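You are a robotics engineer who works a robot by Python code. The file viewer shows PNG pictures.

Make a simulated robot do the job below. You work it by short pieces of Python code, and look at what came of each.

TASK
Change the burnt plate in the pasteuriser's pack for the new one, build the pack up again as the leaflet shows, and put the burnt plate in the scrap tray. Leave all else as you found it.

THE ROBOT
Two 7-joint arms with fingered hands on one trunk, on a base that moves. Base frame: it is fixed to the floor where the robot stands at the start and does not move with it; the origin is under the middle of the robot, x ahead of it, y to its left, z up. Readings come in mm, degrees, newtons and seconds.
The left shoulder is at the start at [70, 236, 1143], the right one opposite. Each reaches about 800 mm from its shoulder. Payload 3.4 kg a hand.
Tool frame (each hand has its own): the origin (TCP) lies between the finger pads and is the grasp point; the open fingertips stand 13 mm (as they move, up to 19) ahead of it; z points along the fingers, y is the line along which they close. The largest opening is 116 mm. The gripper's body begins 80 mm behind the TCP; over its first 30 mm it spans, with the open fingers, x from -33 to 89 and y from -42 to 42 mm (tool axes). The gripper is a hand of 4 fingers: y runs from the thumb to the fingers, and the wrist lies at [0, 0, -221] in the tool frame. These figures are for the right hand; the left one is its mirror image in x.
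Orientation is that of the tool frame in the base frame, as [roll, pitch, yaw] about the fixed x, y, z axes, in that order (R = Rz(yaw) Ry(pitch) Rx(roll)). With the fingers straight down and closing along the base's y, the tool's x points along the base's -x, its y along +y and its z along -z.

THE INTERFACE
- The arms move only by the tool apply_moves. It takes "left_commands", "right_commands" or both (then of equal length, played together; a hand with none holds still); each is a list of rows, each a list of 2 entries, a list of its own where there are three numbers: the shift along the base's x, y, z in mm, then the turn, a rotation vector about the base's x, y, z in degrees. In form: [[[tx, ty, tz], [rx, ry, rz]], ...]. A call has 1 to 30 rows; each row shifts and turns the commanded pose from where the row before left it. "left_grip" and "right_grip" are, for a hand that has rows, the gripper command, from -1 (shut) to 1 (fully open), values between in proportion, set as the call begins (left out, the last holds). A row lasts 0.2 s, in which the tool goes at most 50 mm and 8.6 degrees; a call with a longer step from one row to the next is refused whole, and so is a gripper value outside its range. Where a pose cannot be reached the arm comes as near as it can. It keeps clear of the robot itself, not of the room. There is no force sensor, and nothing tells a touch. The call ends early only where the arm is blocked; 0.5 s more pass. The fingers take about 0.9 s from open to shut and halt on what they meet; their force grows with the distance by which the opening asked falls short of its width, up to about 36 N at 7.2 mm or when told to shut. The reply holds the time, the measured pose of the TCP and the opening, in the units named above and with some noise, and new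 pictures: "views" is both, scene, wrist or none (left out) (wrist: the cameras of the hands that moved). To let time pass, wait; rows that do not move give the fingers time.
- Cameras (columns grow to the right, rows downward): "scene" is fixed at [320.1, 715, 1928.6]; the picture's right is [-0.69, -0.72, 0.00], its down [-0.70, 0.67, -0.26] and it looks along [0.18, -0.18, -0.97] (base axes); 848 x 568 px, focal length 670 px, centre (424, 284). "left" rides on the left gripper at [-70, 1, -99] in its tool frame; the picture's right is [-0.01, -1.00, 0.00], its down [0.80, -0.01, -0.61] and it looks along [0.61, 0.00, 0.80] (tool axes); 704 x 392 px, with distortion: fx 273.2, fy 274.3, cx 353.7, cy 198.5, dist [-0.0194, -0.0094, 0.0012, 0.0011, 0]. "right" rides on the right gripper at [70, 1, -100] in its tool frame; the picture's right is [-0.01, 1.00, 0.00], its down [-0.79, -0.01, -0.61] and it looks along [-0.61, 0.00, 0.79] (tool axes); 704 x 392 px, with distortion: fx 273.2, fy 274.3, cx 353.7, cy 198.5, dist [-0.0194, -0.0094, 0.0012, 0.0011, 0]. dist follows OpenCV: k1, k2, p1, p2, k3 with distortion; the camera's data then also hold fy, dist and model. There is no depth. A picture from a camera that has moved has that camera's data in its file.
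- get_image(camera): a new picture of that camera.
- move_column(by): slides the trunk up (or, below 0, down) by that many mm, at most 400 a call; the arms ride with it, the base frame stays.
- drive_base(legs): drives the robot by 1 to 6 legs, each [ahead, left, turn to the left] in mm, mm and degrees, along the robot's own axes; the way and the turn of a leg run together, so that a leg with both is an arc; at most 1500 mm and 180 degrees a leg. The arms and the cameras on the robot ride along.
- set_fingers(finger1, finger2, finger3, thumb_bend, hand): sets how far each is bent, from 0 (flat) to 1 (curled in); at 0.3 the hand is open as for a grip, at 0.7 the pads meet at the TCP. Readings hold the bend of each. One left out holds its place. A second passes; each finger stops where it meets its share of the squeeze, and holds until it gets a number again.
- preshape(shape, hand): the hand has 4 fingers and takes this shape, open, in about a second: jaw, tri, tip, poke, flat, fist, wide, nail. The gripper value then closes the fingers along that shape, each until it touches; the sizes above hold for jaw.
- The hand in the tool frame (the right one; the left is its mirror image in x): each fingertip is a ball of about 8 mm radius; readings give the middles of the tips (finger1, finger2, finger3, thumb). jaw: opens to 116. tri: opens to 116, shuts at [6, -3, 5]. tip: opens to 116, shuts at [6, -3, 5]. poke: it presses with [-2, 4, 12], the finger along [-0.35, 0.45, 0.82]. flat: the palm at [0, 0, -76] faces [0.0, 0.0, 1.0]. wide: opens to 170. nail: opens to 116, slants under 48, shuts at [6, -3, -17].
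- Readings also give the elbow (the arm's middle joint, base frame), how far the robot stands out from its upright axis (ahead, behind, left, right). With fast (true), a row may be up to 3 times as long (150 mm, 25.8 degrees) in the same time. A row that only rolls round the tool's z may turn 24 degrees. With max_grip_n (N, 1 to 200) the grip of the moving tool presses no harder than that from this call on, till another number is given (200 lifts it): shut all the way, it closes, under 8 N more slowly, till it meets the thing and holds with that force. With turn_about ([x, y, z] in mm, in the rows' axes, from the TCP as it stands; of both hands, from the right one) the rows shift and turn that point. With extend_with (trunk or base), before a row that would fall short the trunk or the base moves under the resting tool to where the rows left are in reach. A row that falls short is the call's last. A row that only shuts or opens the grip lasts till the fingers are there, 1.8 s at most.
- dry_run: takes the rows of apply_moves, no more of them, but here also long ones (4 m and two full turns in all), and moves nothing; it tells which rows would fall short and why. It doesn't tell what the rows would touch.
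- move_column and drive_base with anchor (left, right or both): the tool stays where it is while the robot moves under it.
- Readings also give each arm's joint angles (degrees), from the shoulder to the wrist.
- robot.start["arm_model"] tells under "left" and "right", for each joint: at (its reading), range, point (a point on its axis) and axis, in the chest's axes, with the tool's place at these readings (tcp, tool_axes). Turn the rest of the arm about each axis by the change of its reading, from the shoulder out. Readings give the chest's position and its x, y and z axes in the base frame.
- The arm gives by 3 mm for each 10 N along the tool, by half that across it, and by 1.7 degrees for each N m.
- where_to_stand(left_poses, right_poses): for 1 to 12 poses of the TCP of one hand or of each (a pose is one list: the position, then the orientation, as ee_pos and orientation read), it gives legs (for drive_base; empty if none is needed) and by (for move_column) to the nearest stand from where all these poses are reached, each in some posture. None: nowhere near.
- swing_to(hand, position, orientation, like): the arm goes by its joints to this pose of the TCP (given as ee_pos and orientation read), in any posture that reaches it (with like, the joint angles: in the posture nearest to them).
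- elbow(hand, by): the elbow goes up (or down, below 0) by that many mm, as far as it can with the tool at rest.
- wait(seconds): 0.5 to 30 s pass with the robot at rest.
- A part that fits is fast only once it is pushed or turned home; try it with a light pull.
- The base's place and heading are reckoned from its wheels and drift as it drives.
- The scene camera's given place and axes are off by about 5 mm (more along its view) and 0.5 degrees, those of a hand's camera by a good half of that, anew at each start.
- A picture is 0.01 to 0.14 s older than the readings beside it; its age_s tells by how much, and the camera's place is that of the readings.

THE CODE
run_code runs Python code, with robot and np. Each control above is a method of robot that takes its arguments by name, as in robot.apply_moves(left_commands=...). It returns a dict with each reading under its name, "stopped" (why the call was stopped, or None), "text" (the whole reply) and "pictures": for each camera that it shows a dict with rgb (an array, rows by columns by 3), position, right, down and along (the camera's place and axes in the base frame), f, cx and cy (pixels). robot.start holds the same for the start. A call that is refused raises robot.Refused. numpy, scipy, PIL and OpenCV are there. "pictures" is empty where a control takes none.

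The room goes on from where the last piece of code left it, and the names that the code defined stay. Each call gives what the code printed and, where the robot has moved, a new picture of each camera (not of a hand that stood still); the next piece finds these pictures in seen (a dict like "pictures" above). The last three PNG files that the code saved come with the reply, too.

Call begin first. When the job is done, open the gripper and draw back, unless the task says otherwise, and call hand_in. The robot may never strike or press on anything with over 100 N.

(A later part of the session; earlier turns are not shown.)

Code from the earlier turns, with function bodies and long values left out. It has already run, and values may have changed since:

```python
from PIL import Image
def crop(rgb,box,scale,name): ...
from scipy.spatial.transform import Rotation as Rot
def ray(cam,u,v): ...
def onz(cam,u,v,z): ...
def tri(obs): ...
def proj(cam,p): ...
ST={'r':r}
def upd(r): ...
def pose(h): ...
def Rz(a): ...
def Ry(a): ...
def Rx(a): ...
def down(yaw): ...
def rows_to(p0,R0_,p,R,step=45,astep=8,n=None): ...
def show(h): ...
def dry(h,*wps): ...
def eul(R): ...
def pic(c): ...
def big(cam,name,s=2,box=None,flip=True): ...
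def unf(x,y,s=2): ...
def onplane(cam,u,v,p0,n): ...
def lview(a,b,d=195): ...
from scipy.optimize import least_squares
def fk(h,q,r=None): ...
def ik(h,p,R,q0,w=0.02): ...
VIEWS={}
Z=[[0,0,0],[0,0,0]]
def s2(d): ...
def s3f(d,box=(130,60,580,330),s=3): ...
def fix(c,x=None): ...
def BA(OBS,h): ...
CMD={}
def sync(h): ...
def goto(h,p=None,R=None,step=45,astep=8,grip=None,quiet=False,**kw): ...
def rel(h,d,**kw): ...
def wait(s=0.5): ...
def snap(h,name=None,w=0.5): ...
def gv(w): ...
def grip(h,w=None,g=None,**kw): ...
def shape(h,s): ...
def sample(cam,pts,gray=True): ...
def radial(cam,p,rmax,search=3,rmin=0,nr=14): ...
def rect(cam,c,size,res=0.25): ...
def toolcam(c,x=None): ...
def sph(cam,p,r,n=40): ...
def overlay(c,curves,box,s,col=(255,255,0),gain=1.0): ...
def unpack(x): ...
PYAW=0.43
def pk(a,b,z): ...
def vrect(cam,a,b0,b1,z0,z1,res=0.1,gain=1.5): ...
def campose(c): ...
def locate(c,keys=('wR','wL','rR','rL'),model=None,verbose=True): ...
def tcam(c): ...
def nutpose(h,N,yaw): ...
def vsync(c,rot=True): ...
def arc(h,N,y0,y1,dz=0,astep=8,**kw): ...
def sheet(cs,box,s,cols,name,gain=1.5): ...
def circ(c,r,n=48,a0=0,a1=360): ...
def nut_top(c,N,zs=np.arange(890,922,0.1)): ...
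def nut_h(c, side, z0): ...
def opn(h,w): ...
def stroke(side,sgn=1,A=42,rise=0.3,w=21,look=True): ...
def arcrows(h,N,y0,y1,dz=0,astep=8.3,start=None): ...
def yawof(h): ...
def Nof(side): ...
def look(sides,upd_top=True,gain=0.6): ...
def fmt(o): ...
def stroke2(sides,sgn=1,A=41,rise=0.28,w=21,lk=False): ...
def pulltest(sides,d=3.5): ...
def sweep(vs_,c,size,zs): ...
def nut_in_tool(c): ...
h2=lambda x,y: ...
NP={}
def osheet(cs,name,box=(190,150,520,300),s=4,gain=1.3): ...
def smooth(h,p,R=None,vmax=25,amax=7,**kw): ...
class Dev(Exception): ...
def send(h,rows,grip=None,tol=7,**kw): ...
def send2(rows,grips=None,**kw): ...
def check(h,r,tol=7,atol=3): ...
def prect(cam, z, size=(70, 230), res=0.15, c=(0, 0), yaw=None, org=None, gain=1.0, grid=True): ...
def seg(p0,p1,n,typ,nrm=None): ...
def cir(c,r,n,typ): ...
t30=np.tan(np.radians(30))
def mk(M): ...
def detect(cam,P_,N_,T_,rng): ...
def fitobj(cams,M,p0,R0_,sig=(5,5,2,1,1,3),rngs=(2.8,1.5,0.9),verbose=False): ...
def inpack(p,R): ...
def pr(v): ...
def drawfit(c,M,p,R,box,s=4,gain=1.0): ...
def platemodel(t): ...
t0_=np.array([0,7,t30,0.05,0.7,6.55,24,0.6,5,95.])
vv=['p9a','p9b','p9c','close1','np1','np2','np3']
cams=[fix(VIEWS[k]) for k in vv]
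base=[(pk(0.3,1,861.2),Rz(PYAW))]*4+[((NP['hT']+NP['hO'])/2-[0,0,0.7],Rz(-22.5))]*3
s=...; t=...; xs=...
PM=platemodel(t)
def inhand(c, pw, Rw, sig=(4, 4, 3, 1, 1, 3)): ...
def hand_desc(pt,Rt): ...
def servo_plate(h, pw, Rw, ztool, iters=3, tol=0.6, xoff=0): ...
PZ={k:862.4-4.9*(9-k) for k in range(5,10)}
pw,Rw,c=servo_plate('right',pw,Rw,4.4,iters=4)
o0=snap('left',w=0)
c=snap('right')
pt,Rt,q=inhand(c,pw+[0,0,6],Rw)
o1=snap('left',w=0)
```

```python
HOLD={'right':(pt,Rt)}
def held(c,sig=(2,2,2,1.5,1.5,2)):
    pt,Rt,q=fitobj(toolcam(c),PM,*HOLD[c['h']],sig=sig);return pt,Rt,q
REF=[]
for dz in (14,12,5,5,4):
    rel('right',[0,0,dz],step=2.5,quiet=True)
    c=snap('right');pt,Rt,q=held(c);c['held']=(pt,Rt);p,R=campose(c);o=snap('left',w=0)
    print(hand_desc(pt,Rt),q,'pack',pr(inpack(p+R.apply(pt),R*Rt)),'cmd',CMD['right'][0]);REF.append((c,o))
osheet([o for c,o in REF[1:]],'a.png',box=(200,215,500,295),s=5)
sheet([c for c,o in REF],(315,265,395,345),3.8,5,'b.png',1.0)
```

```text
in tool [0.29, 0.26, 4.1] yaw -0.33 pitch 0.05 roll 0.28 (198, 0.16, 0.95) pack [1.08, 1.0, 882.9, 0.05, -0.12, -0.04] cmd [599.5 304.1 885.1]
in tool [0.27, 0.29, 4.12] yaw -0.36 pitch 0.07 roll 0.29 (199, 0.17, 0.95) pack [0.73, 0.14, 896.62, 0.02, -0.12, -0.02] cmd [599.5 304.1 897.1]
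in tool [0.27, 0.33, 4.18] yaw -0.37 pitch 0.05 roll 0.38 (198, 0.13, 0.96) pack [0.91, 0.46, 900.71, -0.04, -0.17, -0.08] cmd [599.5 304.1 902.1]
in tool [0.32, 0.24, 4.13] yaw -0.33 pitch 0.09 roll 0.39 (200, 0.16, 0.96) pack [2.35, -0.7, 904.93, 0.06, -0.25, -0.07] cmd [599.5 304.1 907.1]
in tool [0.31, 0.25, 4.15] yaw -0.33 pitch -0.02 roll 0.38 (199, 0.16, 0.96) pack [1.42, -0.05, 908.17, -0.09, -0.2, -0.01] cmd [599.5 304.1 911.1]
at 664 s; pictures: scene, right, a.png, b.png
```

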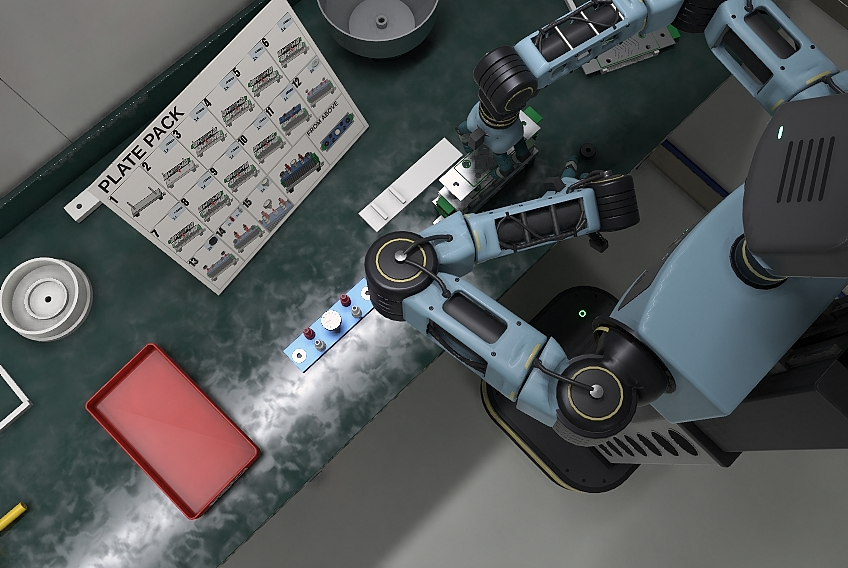

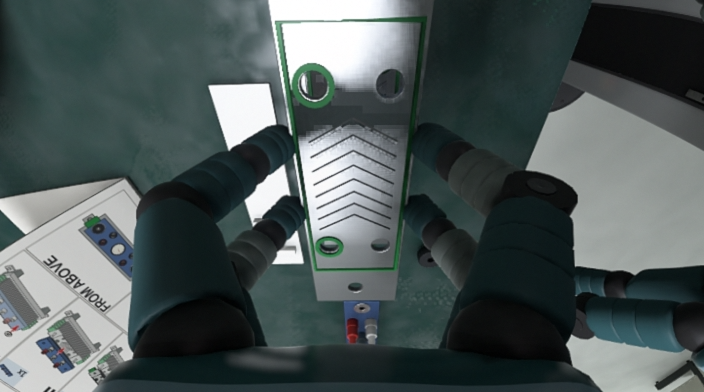

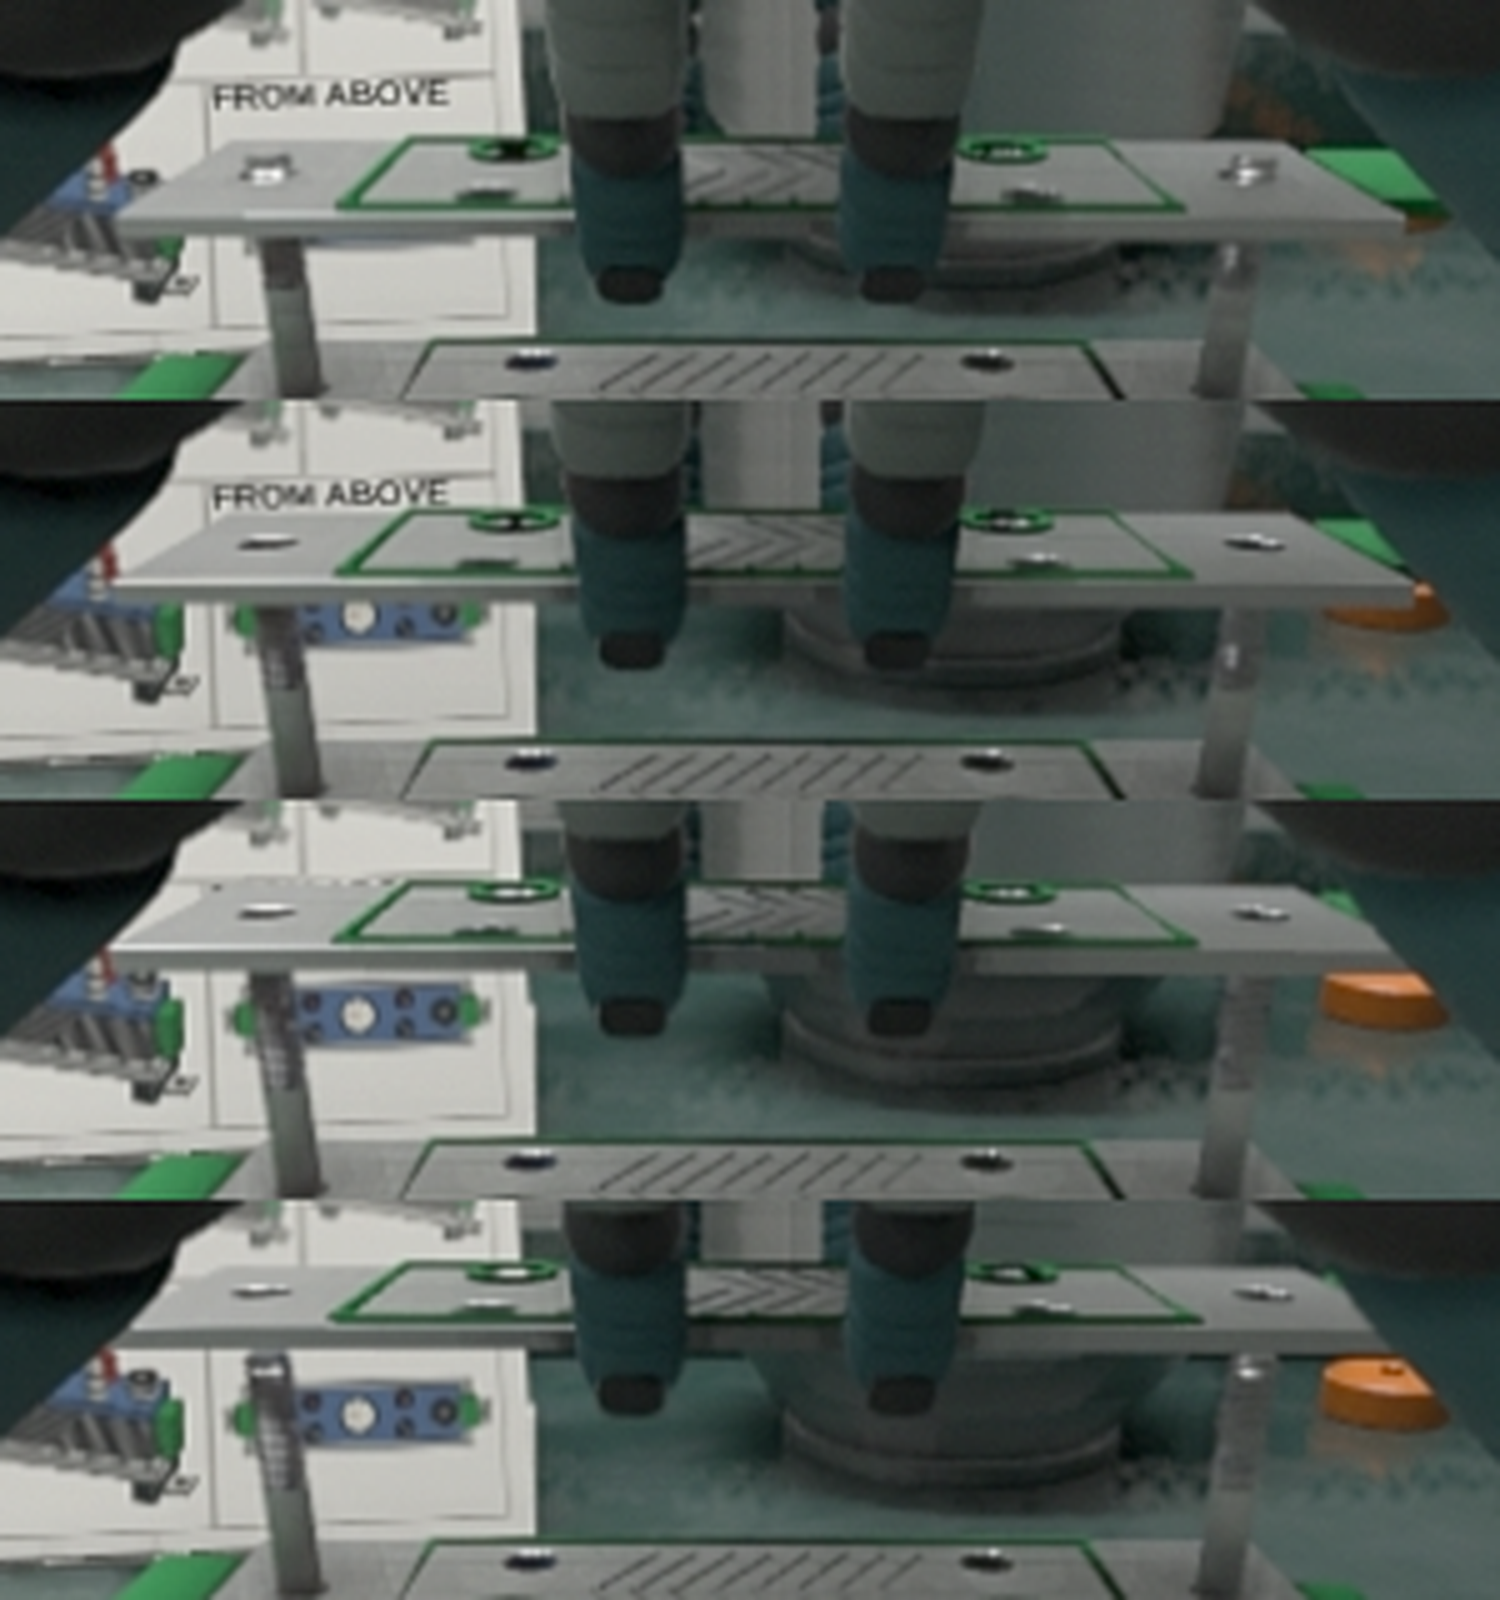

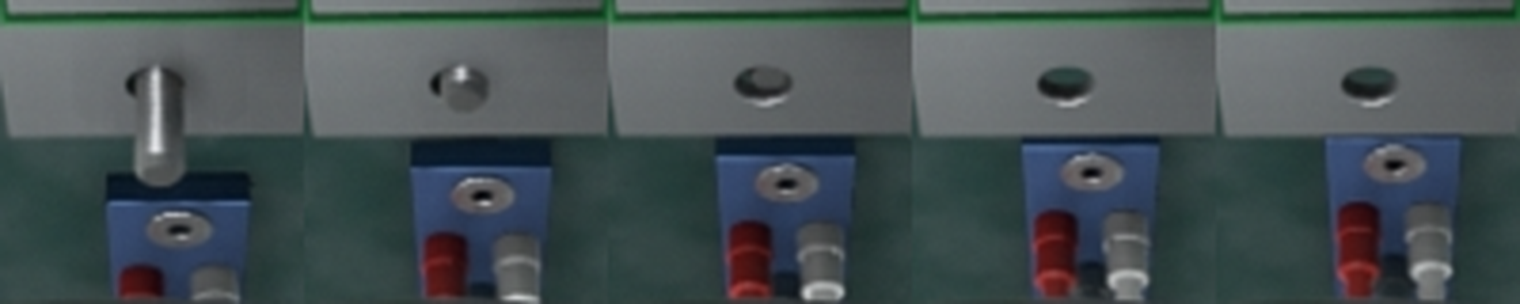

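```python
NEWC=np.array([608.6,-90.1]);RYAW=-22.6;eR=Rz(RYAW).apply([1,0,0])[:2]
PILE=NEWC+eR*88
def lower_to(h,xy,ztrue,R=None,press=1.0,start=7):
    # go down until the camera-derived TCP height should be ztrue, pressing a little
    smooth(h,np.r_[xy,ztrue+start],R,vmax=20)
    c=snap(h);p,_=campose(c);e=p-CMD[h][0];print('above: true',p,'err',e)
    CMD[h]=(CMD[h][0]+np.clip(e,-3,3)*[0.7,0.7,0.8],CMD[h][1])
    goto(h,np.r_[xy,ztrue-press],step=1.5,quiet=True)
    c=snap(h);print('down: true',campose(c)[0],'cmd',CMD[h][0]);return c
rel('right',[0,0,25],step=8,quiet=True)
dry('right',(np.r_[PILE,936],down(90+RYAW)),(np.r_[PILE,795],down(90+RYAW)))
smooth('right',np.r_[PILE,936],down(90+RYAW),vmax=35);show('right')
c=lower_to('right',PILE,793.8+4.1);show('right')
pt,Rt,q=held(c);print(hand_desc(pt,Rt),q)
```

```text
every row is in reach
right fingertips at the last pose, as now bent (base frame): [[653.0, -129.0, 790.0], [667.0, -93.0, 790.0], [726.0, -117.0, 790.0], [711.0, -153.0, 791.0]]
right pos [687.8, -123.9, 936.8] ori [-179.9, 0.0, -112.5] w 46.7 J [89.1, 63.6, -87.7, 76.5, 89.1, -91.1, -144.1] t 670.6 stopped None
above: true [ 691.6 -124.   806.8] err [ 1.8 -0.1  1.9]
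down: true [ 689.3 -126.   798.7] cmd [ 689.8 -123.9  796.9]
right pos [687.4, -124.5, 798.2] ori [-179.9, 0.0, -112.4] w 47.1 J [73.2, 59.0, -89.5, 69.5, 86.6, -73.7, -146.0] t 675.8 stopped None
in tool [0.21, 0.05, 3.86] yaw -0.29 pitch -0.00 roll -0.12 (195, 0.1, 0.97)
at 676 s; pictures: scene, right
```

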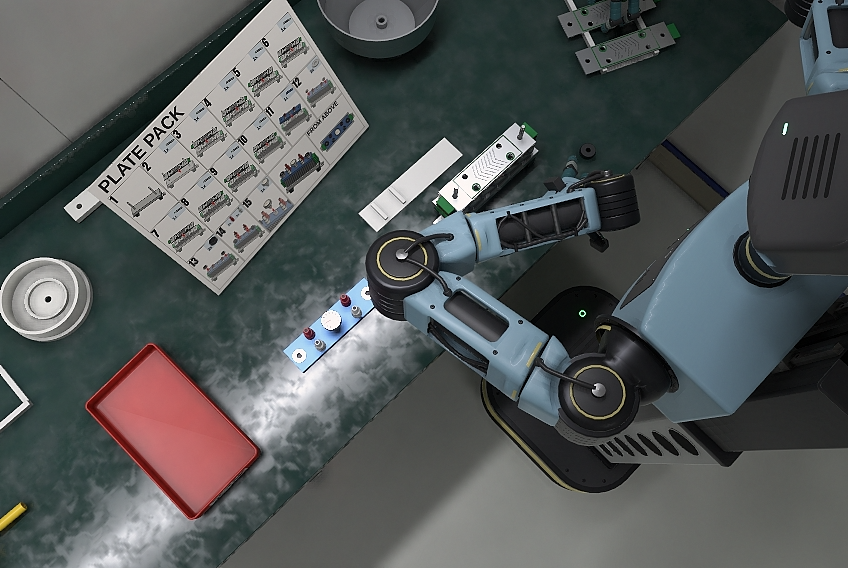

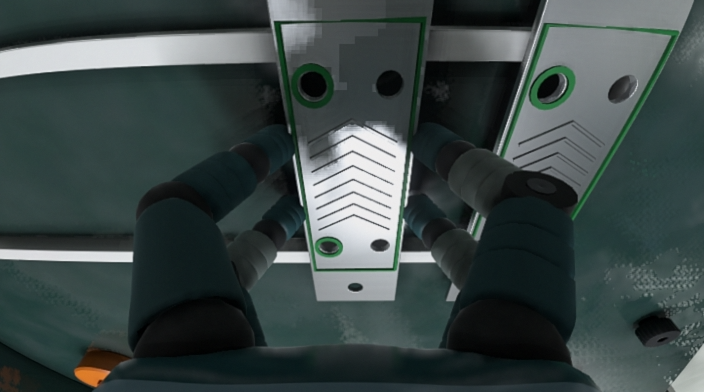

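```python
def release(h,w=68):
    send(h,[Z],gv(53));send(h,[Z],gv(w));send(h,[Z])
def pick(h,pw,Rw,obs=None,zt=4.4,force=10):
    pw,Rw,c=servo_plate(h,pw,Rw,16,iters=1)
    pw,Rw,c=servo_plate(h,pw,Rw,zt,iters=5)
    send(h,[Z],gv(58),max_grip_n=force);send(h,[Z],-1,max_grip_n=force);wait(0.5)
    c=snap(h);pt,Rt,q=inhand(c,pw,Rw);print('gripped',hand_desc(pt,Rt),q,ST['r'][h+'_grip_width']);HOLD[h]=(pt,Rt)
    rel(h,[0,0,6],step=2,quiet=True)
    c=snap(h);pt,Rt,q=held(c,sig=(2,2,4,1.5,1.5,2));print('lifted ',hand_desc(pt,Rt),q,ST['r'][h+'_grip_width']);HOLD[h]=(pt,Rt)
    return c
release('right')
c=snap('right');pt,Rt,q=held(c);p,R=campose(c);print(hand_desc(pt,Rt),q);PILES=[(p+R.apply(pt),R*Rt)];print(PILES[-1][0],eul(PILES[-1][1]))
rel('right',[0,0,20],step=8,quiet=True);goto('right',np.r_[PILE,936],quiet=True,grip=gv(72))
goto('right',pk(0,0,936),down(90+PYAW),quiet=True);goto('right',pk(0,0,906),step=15)
c=pick('right',pk(0,0,PZ[8]),Rz(PYAW+180))
osheet([snap('left',w=0)],'a.png',box=(200,160,500,280),s=5)
```

```text
in tool [0.08, -0.04, 2.95] yaw -0.30 pitch -0.04 roll -0.29 (195, 0.05, 0.98)
[ 691.2 -124.5  794.2] [0.006812925375020141, 0.20591990611379068, -22.078973308138078]
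right pos [597.6, 302.9, 907.4] ori [-179.7, -0.1, -89.6] w 69.5 J [83.1, 17.5, -86.0, 95.0, 83.3, -92.4, -102.7] t 684.6 stopped None
in tool [1.38, -0.45, 48.78] yaw -0.05 pitch 1.07 roll -0.21 (175, 0.2, 0.89) move [  0.5  -1.4 -32.8] 0.05 world [600.1 303.2 857.6]
in tool [-0.01, -0.55, 15.39] yaw 0.01 pitch 0.78 roll -0.04 (181, 0.2, 0.81) move [  0.6   0.  -11. ] -0.01 world [598.9 301.2 858.1]
Traceback (most recent call last):
  File "code59", line 16, in <module>
    c=pick('right',pk(0,0,PZ[8]),Rz(PYAW+180))
  File "code59", line 6, in pick
    pw,Rw,c=servo_plate(h,pw,Rw,zt,iters=5)
            ~~~~~~~~~~~^^^^^^^^^^^^^^^^^^^^
  File "code55", line 15, in servo_plate
    if q[0]<110 or q[2]<0.85: raise Dev('poor plate fit')
                              ^^^^^^^^^^^^^^^^^^^^^^^^^^^
Dev: poor plate fit
at 687 s; pictures: scene, right
```

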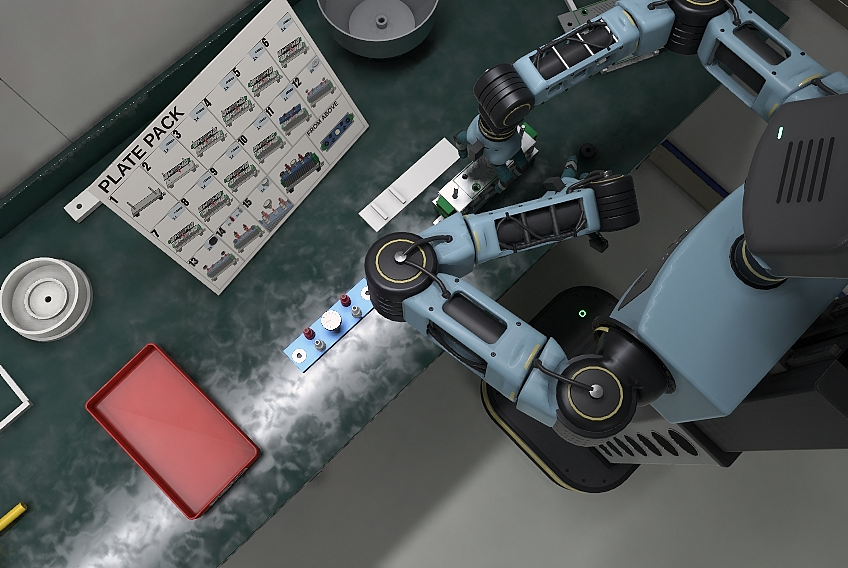

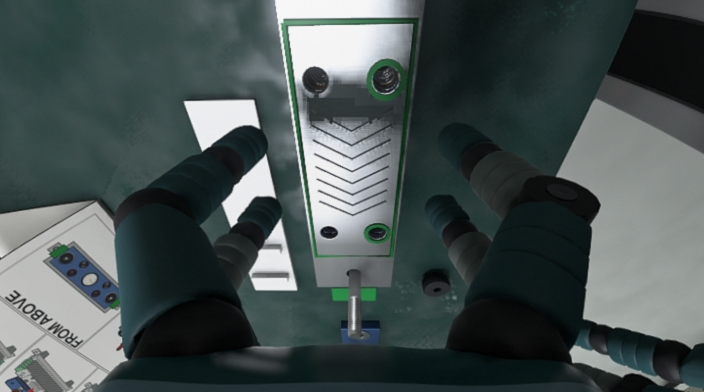

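```python
TF=t.copy()
snap('right','p8a');rel('right',[0,0,20],step=10,quiet=True);snap('right','p8b');rel('right',[0,-30,20],step=15,quiet=True);snap('right','p8c');rel('right',[0,30,-10],step=15,quiet=True);snap('right','p8d')
def platemodel2(t):
    M=platemodel(t);m=M[2]!='dn';M=[a[m] for a in M]
    E=mk(seg((-24.5,-t[9],0),(-17.5,-t[9],0),5,'dn',(0,-1,0))+seg((17.5,-t[9],0),(24.5,-t[9],0),5,'dn',(0,-1,0)))
    return tuple(np.concatenate([a,b]) for a,b in zip(M,E))
vv=['p8a','p8b','p8c','p8d','np3'];cams=[fix(VIEWS[k]) for k in vv]
base=[(pk(0,0,PZ[8]),Rz(PYAW+180))]*4+[(np.array([608.6,-90.3,793.8]),Rz(-22.5))]
xs=np.zeros((5,6));t=TF.copy()
for rng in (2.8,1.5,0.9,0.9):
    M=platemodel2(t);D=[]
    for c,(p,R),x in zip(cams,base,xs):
        R=R*Rot.from_rotvec(x[3:],degrees=True);D.append(detect(c,R.apply(M[0])+p+x[:3],R.apply(M[1]),M[2],rng))
    def f(z):
        M=platemodel2(z[:10]);X=z[10:].reshape(-1,6);res=[]
        for c,(p,R),x,(u,n,ok,w) in zip(cams,base,X,D):
            W=(R*Rot.from_rotvec(x[3:],degrees=True)).apply(M[0])+p+x[:3];res.append((((proj(c,W)-u)*n).sum(1)*w)[ok]/0.4)
        return np.concatenate(res+[(X/[5,5,1.5,0.1,0.1,3]).ravel(),(z[:10]-TF)/[1,.02,.02,.1,.1,.1,.1,.1,.1,.3]])
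    s=least_squares(f,np.r_[t,xs.ravel()],loss='soft_l1');t=s.x[:10];xs=s.x[10:].reshape(-1,6)
print(np.round(TF,3).tolist());print(np.round(t,3).tolist(),np.median(np.abs(s.fun))*0.4)
for k,x in zip(vv,xs):print(k,pr(x))
TB=t.copy();PMB=platemodel2(TB)
for k in vv[:4]:
    p,R,q=fitobj(fix(VIEWS[k]),PMB,pk(0,0,PZ[8]),Rz(PYAW+180));print(k,pr(inpack(p,R)),q)
c=fix(VIEWS['p8a']);p,R,q=fitobj(c,PMB,pk(0,0,PZ[8]),Rz(PYAW+180))
Image.fromarray(drawfit(c,PMB,p,R,(270,0,440,310),5)).save('a.png')
```

```text
[0.073, 7.041, 0.55, 0.136, 1.094, 6.561, 23.558, 0.353, 5.037, 95.169]
[1.154, 7.038, 0.562, 0.198, 0.976, 6.606, 23.539, 0.352, 5.129, 95.197] 0.07152157325576337
p8a [-0.35, -0.81, 1.02, 0.05, 0.02, -0.04]
p8b [0.07, 0.62, 0.83, 0.11, -0.02, 0.0]
p8c [-0.09, -0.23, -0.15, 0.09, 0.01, -0.04]
p8d [0.33, 0.3, -0.25, 0.04, 0.01, -0.03]
np3 [-0.1, -0.2, 0.19, -0.04, 0.02, -0.11]
p8a [-0.36, -0.82, 858.54, 0.06, 0.11, 179.96] (199, 0.01, 1.0)
p8b [0.08, 0.62, 858.32, 0.14, -0.06, -180.0] (194, 0.02, 0.99)
p8c [-0.1, -0.29, 857.45, 0.17, 0.04, 179.95] (202, 0.11, 1.0)
p8d [0.33, 0.27, 857.31, 0.08, 0.08, 179.96] (200, 0.1, 1.0)
at 692 s; pictures: scene, right, a.png
```

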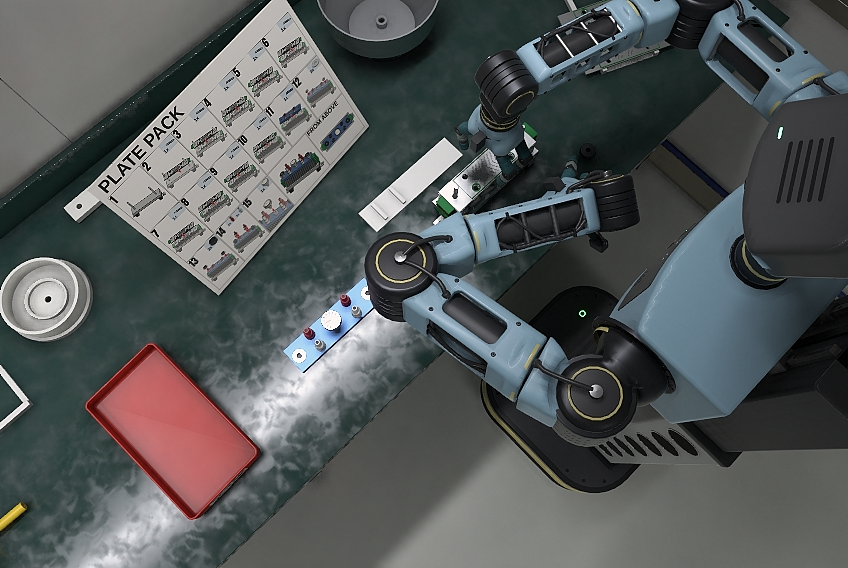

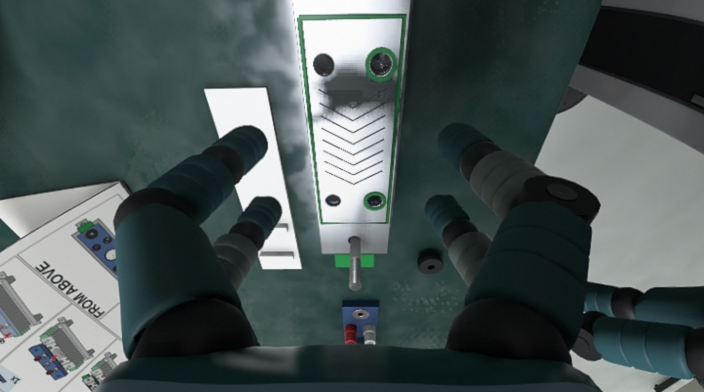

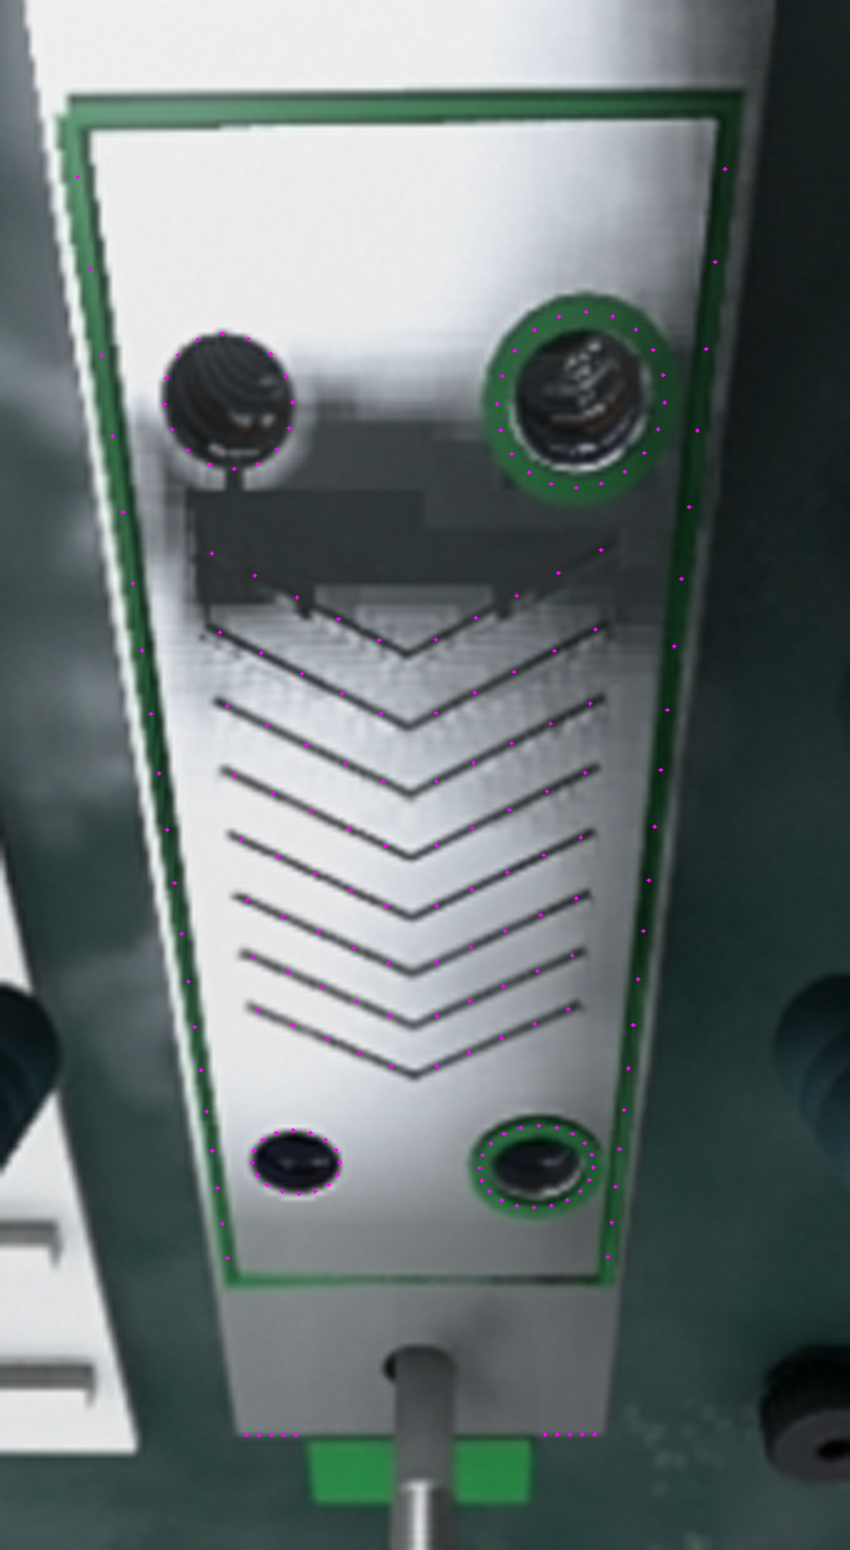

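```python
def model_for(cam,R): return PM if R.apply([0,1,0])@cam['along']>0 else PMB
def inhand(c,pw,Rw,sig=(4,4,3,1,1,3)):
    p,R=campose(c);tc=toolcam(c);Rt=R.inv()*Rw;return fitobj(tc,model_for(tc,Rt),R.inv().apply(pw-p),Rt,sig=sig)
def held(c,sig=(2,2,2,1.5,1.5,2)):
    tc=toolcam(c);return fitobj(tc,model_for(tc,HOLD[c['h']][1]),*HOLD[c['h']],sig=sig)
c=pick('right',pk(0,0,PZ[8]),Rz(PYAW+180))
osheet([snap('left',w=0)],'a.png',box=(200,160,500,280),s=5)
```

```text
in tool [-1.23, -0.18, 45.84] yaw -0.03 pitch -0.08 roll -0.14 (201, 0.1, 1.0) move [  0.3   1.2 -29.8] 0.03 world [599.5 303.  857.4]
in tool [-0.56, 0.03, 16.39] yaw -0.01 pitch -0.22 roll -0.10 (200, 0.06, 1.0) move [ -0.    0.6 -12. ] 0.01 world [599.8 302.7 858. ]
in tool [0.48, -0.74, 3.67] yaw -0.01 pitch -0.30 roll -0.08 (202, 0.07, 1.0) move [ 0.7 -0.5  0.7] 0.01 world [600.1 301.7 857.5]
in tool [-0.22, 0.42, 4.63] yaw -0.01 pitch -0.23 roll 0.02 (202, 0.15, 0.99) move [-0.4  0.2 -0.2] 0.01 world [599.4 301.5 857.4]
gripped in tool [-0.2, 0.46, 4.15] yaw 0.12 pitch -0.40 roll 0.24 (201, 0.06, 0.99) 47.3
lifted  in tool [-0.08, 0.43, 4.19] yaw 0.11 pitch -0.80 roll 0.34 (200, 0.03, 0.98) 47.2
at 701 s; pictures: scene, right, a.png
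```

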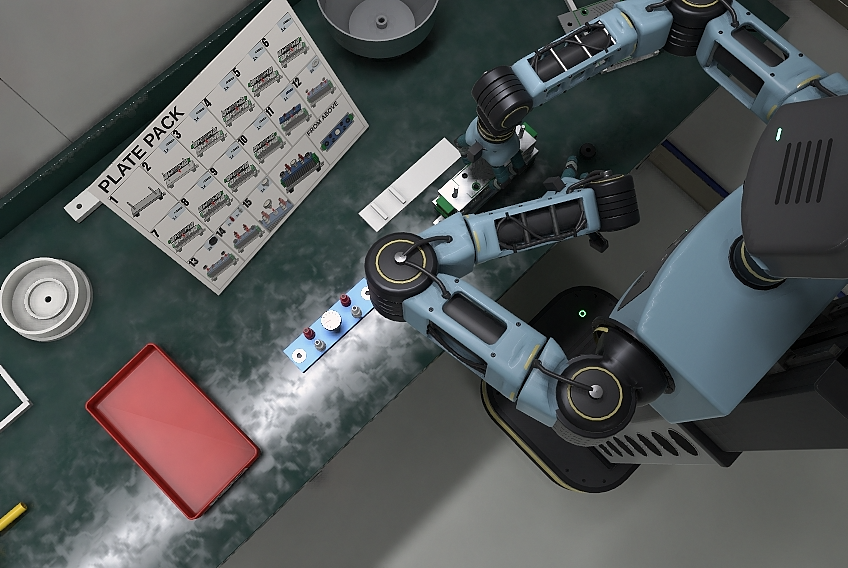

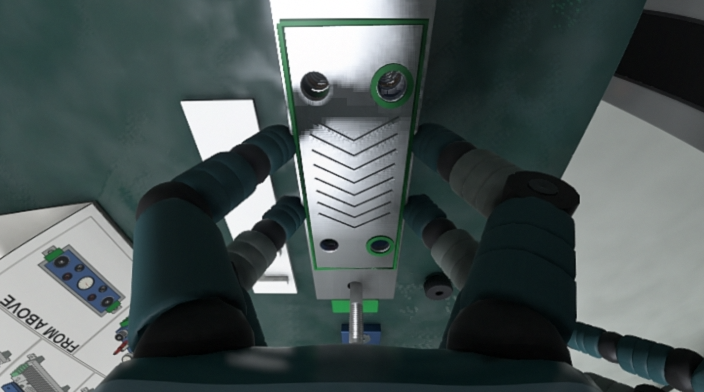

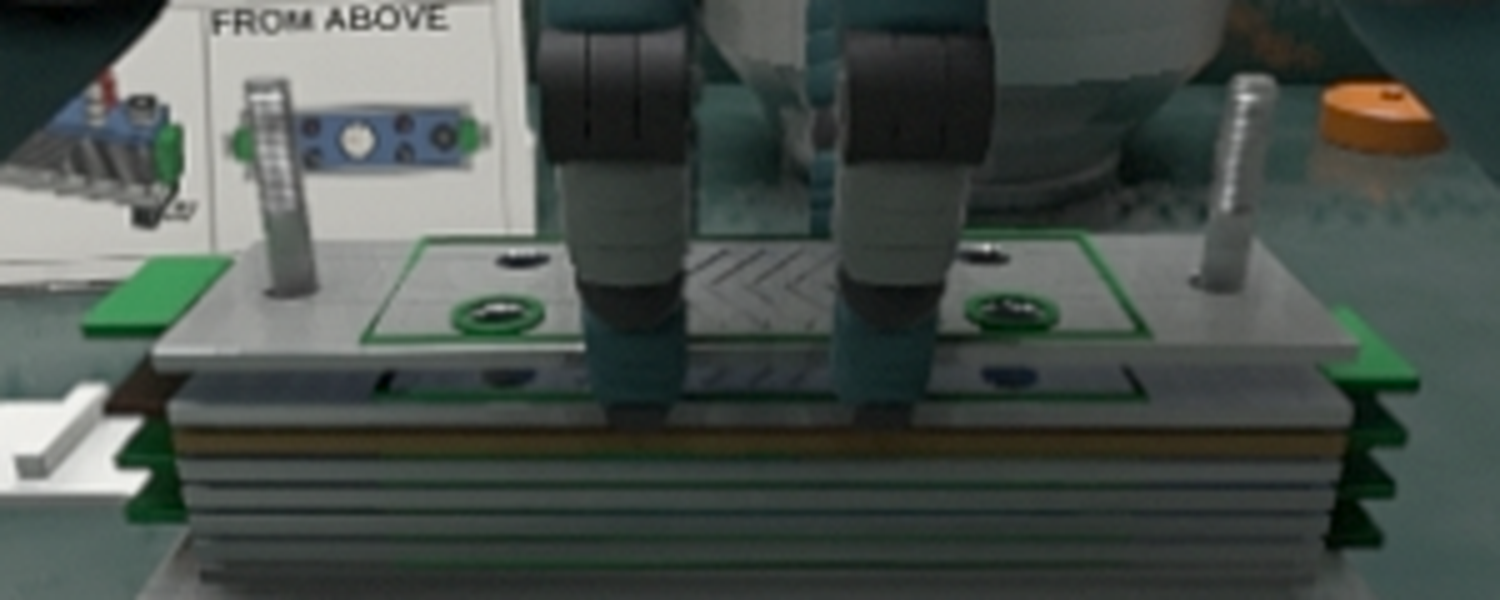

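```python
def lift_off(h,zs=(885,900,905,911)):
    for z in zs:
        p=CMD[h][0].copy();p[2]=z;goto(h,p,step=2.5,quiet=True)
        c=snap(h);pt,Rt,q=held(c);c['held']=(pt,Rt);HOLD[h]=(pt,Rt);p,R=campose(c);o=snap('left' if h=='right' else 'right',w=0)
        print(hand_desc(pt,Rt),q,'pack',pr(inpack(p+R.apply(pt),R*Rt)),'cmd',CMD[h][0]);REF.append((c,o))
def to_pile(n):
    rel('right',[0,0,25],step=8,quiet=True)
    smooth('right',np.r_[PILE,936],down(90+RYAW),vmax=35)
    c=lower_to('right',PILE,794.2+4.9*n+HOLD['right'][0][2]);pt,Rt,q=held(c);print(hand_desc(pt,Rt),q)
    release('right')
    c=snap('right');pt,Rt,q=held(c);p,R=campose(c);print(hand_desc(pt,Rt),q);PILES.append((p+R.apply(pt),R*Rt));print(PILES[-1][0],eul(PILES[-1][1]))
    rel('right',[0,0,20],step=8,quiet=True);c=snap('right');goto('right',np.r_[PILE,936],quiet=True,grip=gv(72));return c
send('right',[Z],-1,max_grip_n=16)
lift_off('right')
sheet([c for c,o in REF[-4:]],(315,265,395,345),3.8,4,'b.png',1.0)
c=to_pile(1);big(c,'a.png',2,flip=False)
```

```text
in tool [-0.16, 0.49, 4.21] yaw 0.04 pitch -0.99 roll 0.40 (201, 0.13, 0.98) pack [0.31, 0.04, 879.77, 1.0, 0.58, 179.98] cmd [600.8 302.7 885. ]
in tool [-0.15, 0.44, 4.2] yaw 0.11 pitch -0.90 roll 0.35 (198, 0.16, 0.97) pack [0.83, 0.59, 896.0, 0.82, 0.5, 179.79] cmd [600.8 302.7 900. ]
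in tool [-0.13, 0.3, 4.19] yaw 0.07 pitch -0.77 roll 0.21 (197, 0.14, 0.98) pack [0.0, -0.89, 901.36, 0.73, 0.35, 179.88] cmd [600.8 302.7 905. ]
in tool [-0.17, 0.32, 4.24] yaw 0.06 pitch -0.76 roll 0.28 (196, 0.14, 0.97) pack [-0.61, -0.24, 907.25, 0.77, 0.39, 180.0] cmd [600.8 302.7 911. ]
above: true [ 688.6 -124.8  809.6] err [-1.2 -0.8 -0.8]
down: true [ 689.4 -124.4  803.1] cmd [ 689.8 -123.9  802.3]
in tool [-0.34, 0.12, 4.14] yaw -0.08 pitch -0.38 roll 0.10 (194, 0.01, 0.97)
in tool [-0.13, -0.25, 3.04] yaw -0.08 pitch -0.38 roll 0.24 (195, 0.01, 0.98)
[ 689.2 -124.5  799.6] [0.1070012542556835, 0.12159015472086328, 157.55522092204015]
at 726 s; pictures: scene, right, b.png, a.png
```

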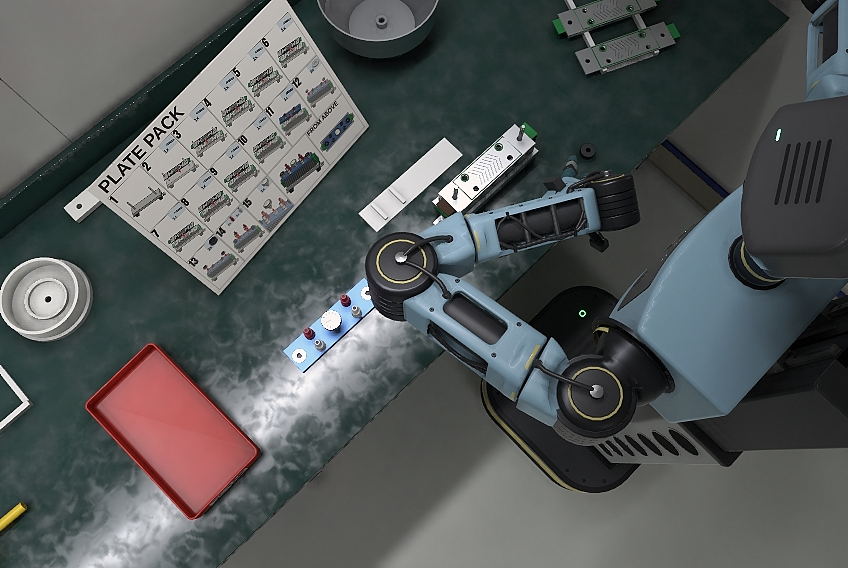

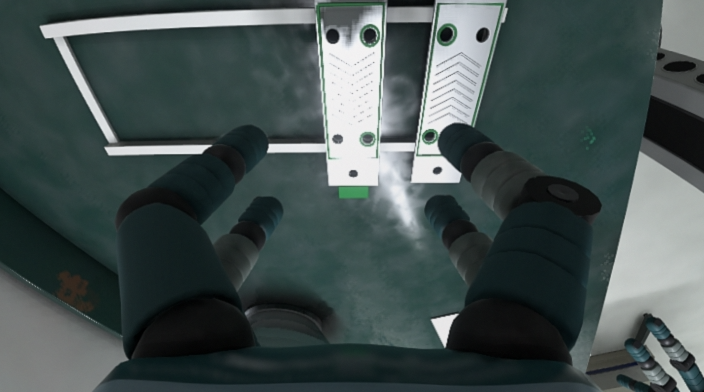

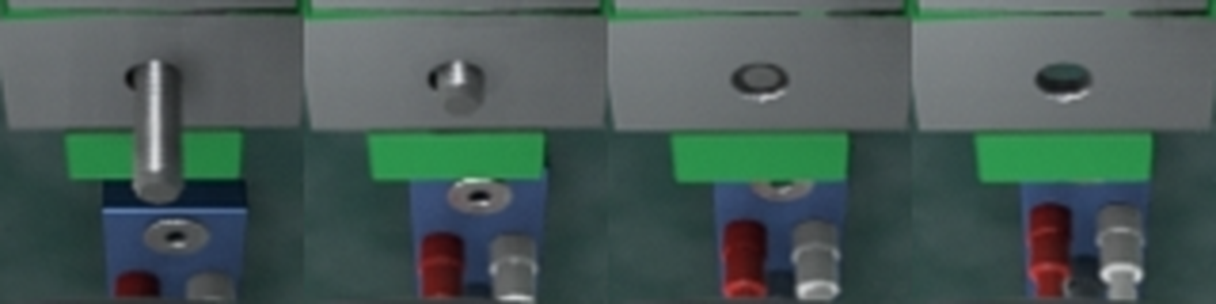

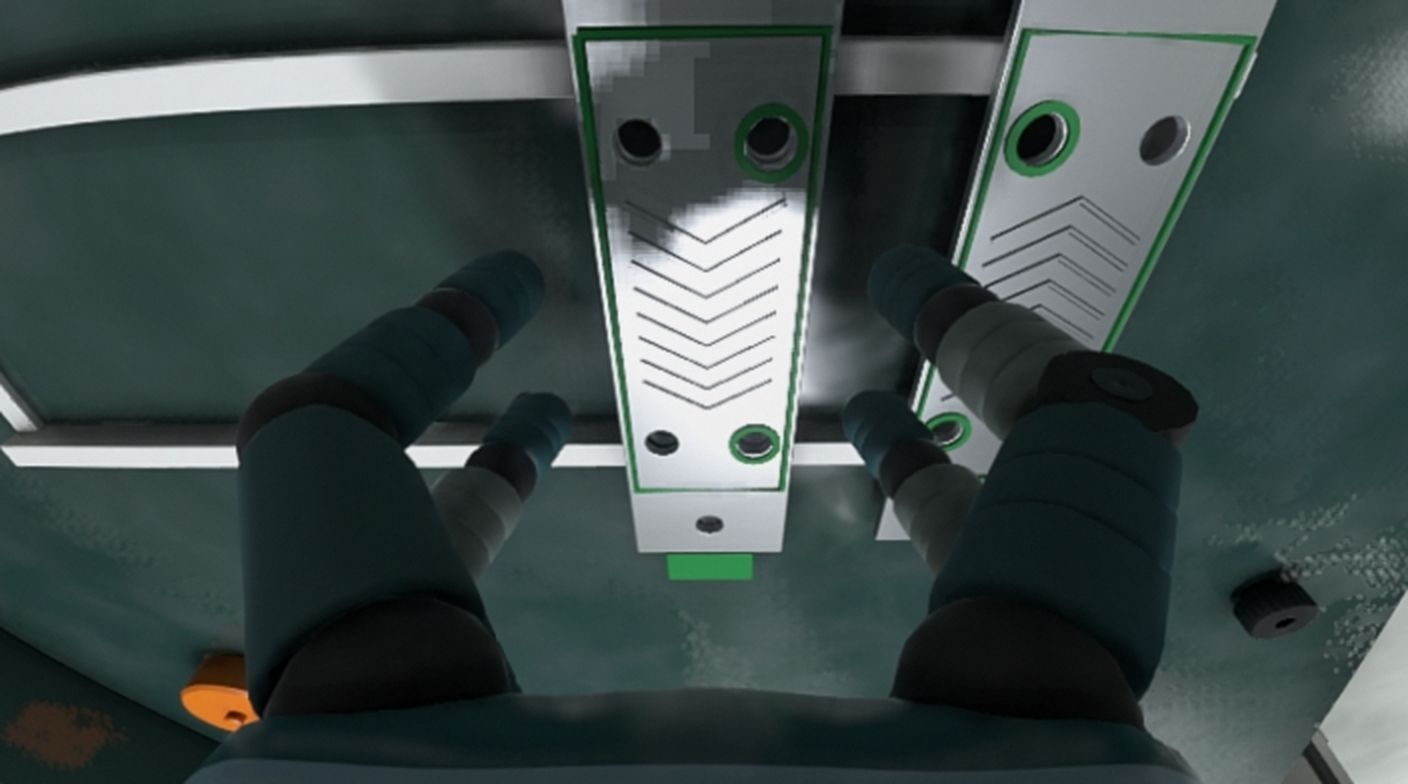

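```python
goto('right',pk(0,0,936),down(90+PYAW),quiet=True);goto('right',pk(0,0,903),step=15);snap('right','p7a')
c=pick('right',pk(0,0,PZ[7]),Rz(PYAW))
osheet([snap('left',w=0)],'a.png',box=(200,150,500,270),s=5)
```

```text
right pos [598.2, 303.2, 904.0] ori [-179.9, -0.1, -89.7] w 69.4 J [81.2, 16.9, -82.6, 94.8, 81.7, -95.6, -103.0] t 730.1 stopped None
in tool [0.95, -0.9, 51.41] yaw -0.04 pitch 0.23 roll 0.10 (200, 0.14, 0.97) move [  0.9  -1.1 -35.4] 0.04 world [598.9 302.4 852. ]
in tool [0.04, 0.17, 15.27] yaw -0.03 pitch 0.23 roll -0.01 (197, 0.15, 0.99) move [ -0.2  -0.1 -10.9] 0.03 world [600.4 303.  852.4]
in tool [-0.53, 0.03, 4.71] yaw -0.03 pitch 0.09 roll -0.00 (200, 0.04, 0.99) move [-0.   0.5 -0.3] 0.03 world [599.6 302.6 852.6]
gripped in tool [-0.5, 0.23, 4.63] yaw -0.02 pitch 0.09 roll 0.13 (200, 0.13, 0.99) 47.7
lifted  in tool [-0.5, 0.19, 4.62] yaw -0.03 pitch 0.11 roll 0.07 (200, 0.15, 0.98) 47.7
at 739 s; pictures: scene, right, a.png
```

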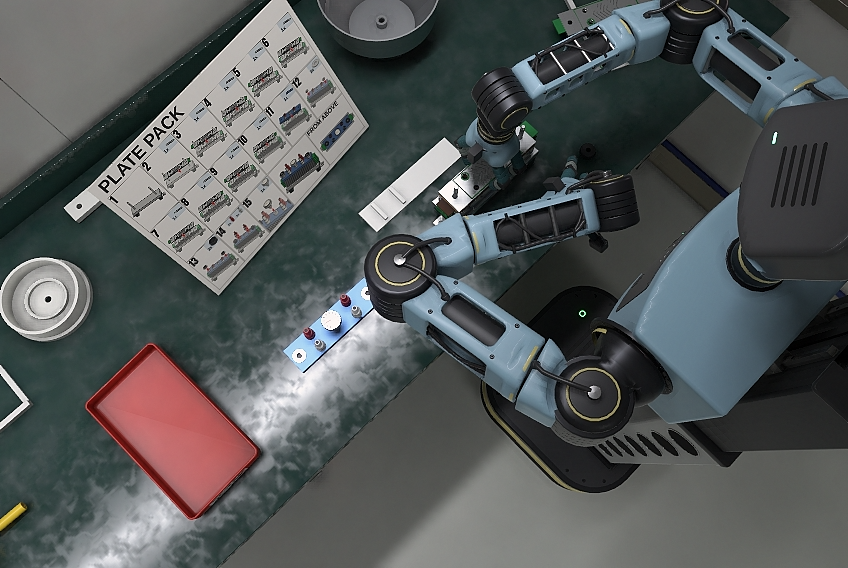

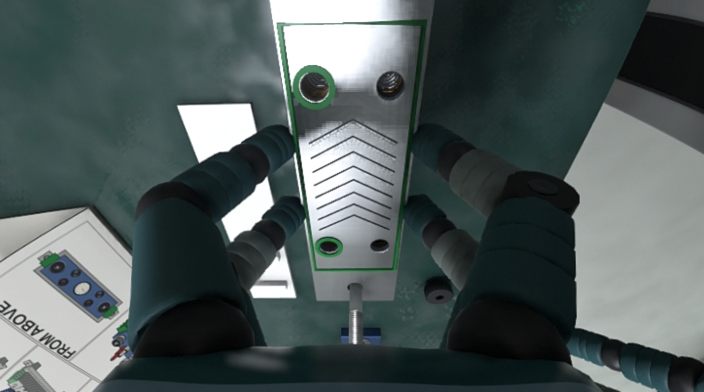

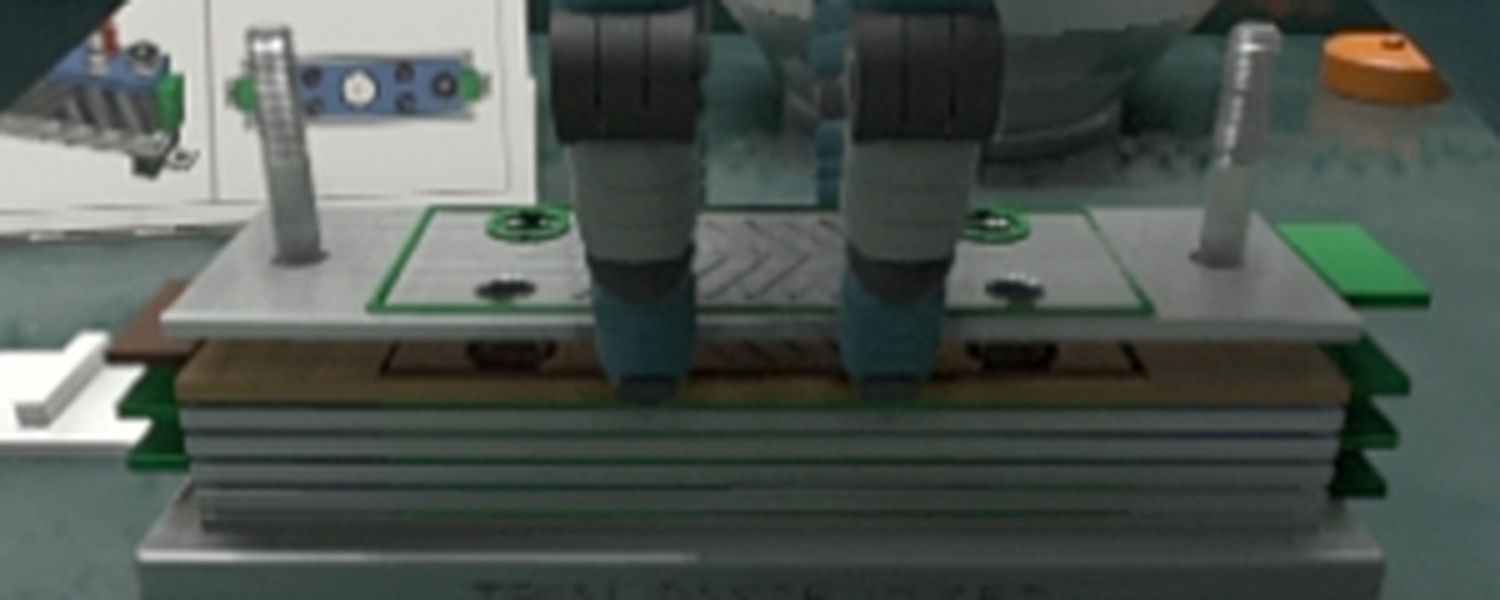

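```python
send('right',[Z],-1,max_grip_n=16)
lift_off('right')
sheet([c for c,o in REF[-4:]],(315,265,395,345),3.8,4,'b.png',1.0)
c=to_pile(2)
goto('right',pk(0,0,936),down(90+PYAW),quiet=True);goto('right',pk(0,0,900),step=15);c=snap('right','p6a')
big(c,'a.png',3,(150,0,560,345),flip=False)
```

```text
in tool [-0.48, 0.18, 4.57] yaw -0.01 pitch 0.06 roll 0.18 (199, 0.14, 0.98) pack [0.23, -0.7, 880.81, -0.04, -0.11, -0.04] cmd [600.  301.6 885. ]
in tool [-0.54, 0.17, 4.66] yaw 0.01 pitch 0.13 roll 0.26 (200, 0.12, 0.96) pack [1.49, -1.74, 895.2, -0.07, -0.26, -0.02] cmd [600.  301.6 900. ]
in tool [-0.5, 0.18, 4.6] yaw 0.01 pitch 0.06 roll 0.31 (201, 0.15, 0.98) pack [-0.17, -0.42, 900.09, -0.12, -0.33, -0.07] cmd [600.  301.6 905. ]
in tool [-0.51, 0.17, 4.63] yaw 0.02 pitch 0.08 roll 0.27 (201, 0.15, 0.98) pack [-0.96, -0.19, 907.92, -0.04, -0.29, -0.09] cmd [600.  301.6 911. ]
above: true [ 688.2 -123.4  814.8] err [-1.7  0.5 -0.8]
down: true [ 690.1 -123.8  809.3] cmd [ 689.8 -123.9  807.6]
in tool [-0.55, 0.07, 4.48] yaw 0.10 pitch -0.16 roll -0.24 (194, 0.01, 0.98)
in tool [-0.47, 0.03, 3.17] yaw 0.08 pitch -0.13 roll -0.19 (193, 0.01, 0.99)
[ 689.5 -123.3  804.3] [0.05644852730387773, 0.11937885365527999, -22.3013631484768]
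right pos [598.5, 303.0, 901.4] ori [-180.0, -0.1, -89.7] w 69.6 J [80.6, 17.2, -82.7, 94.9, 81.2, -95.2, -103.0] t 768.0 stopped None
at 769 s; pictures: scene, right, b.png, a.png
```

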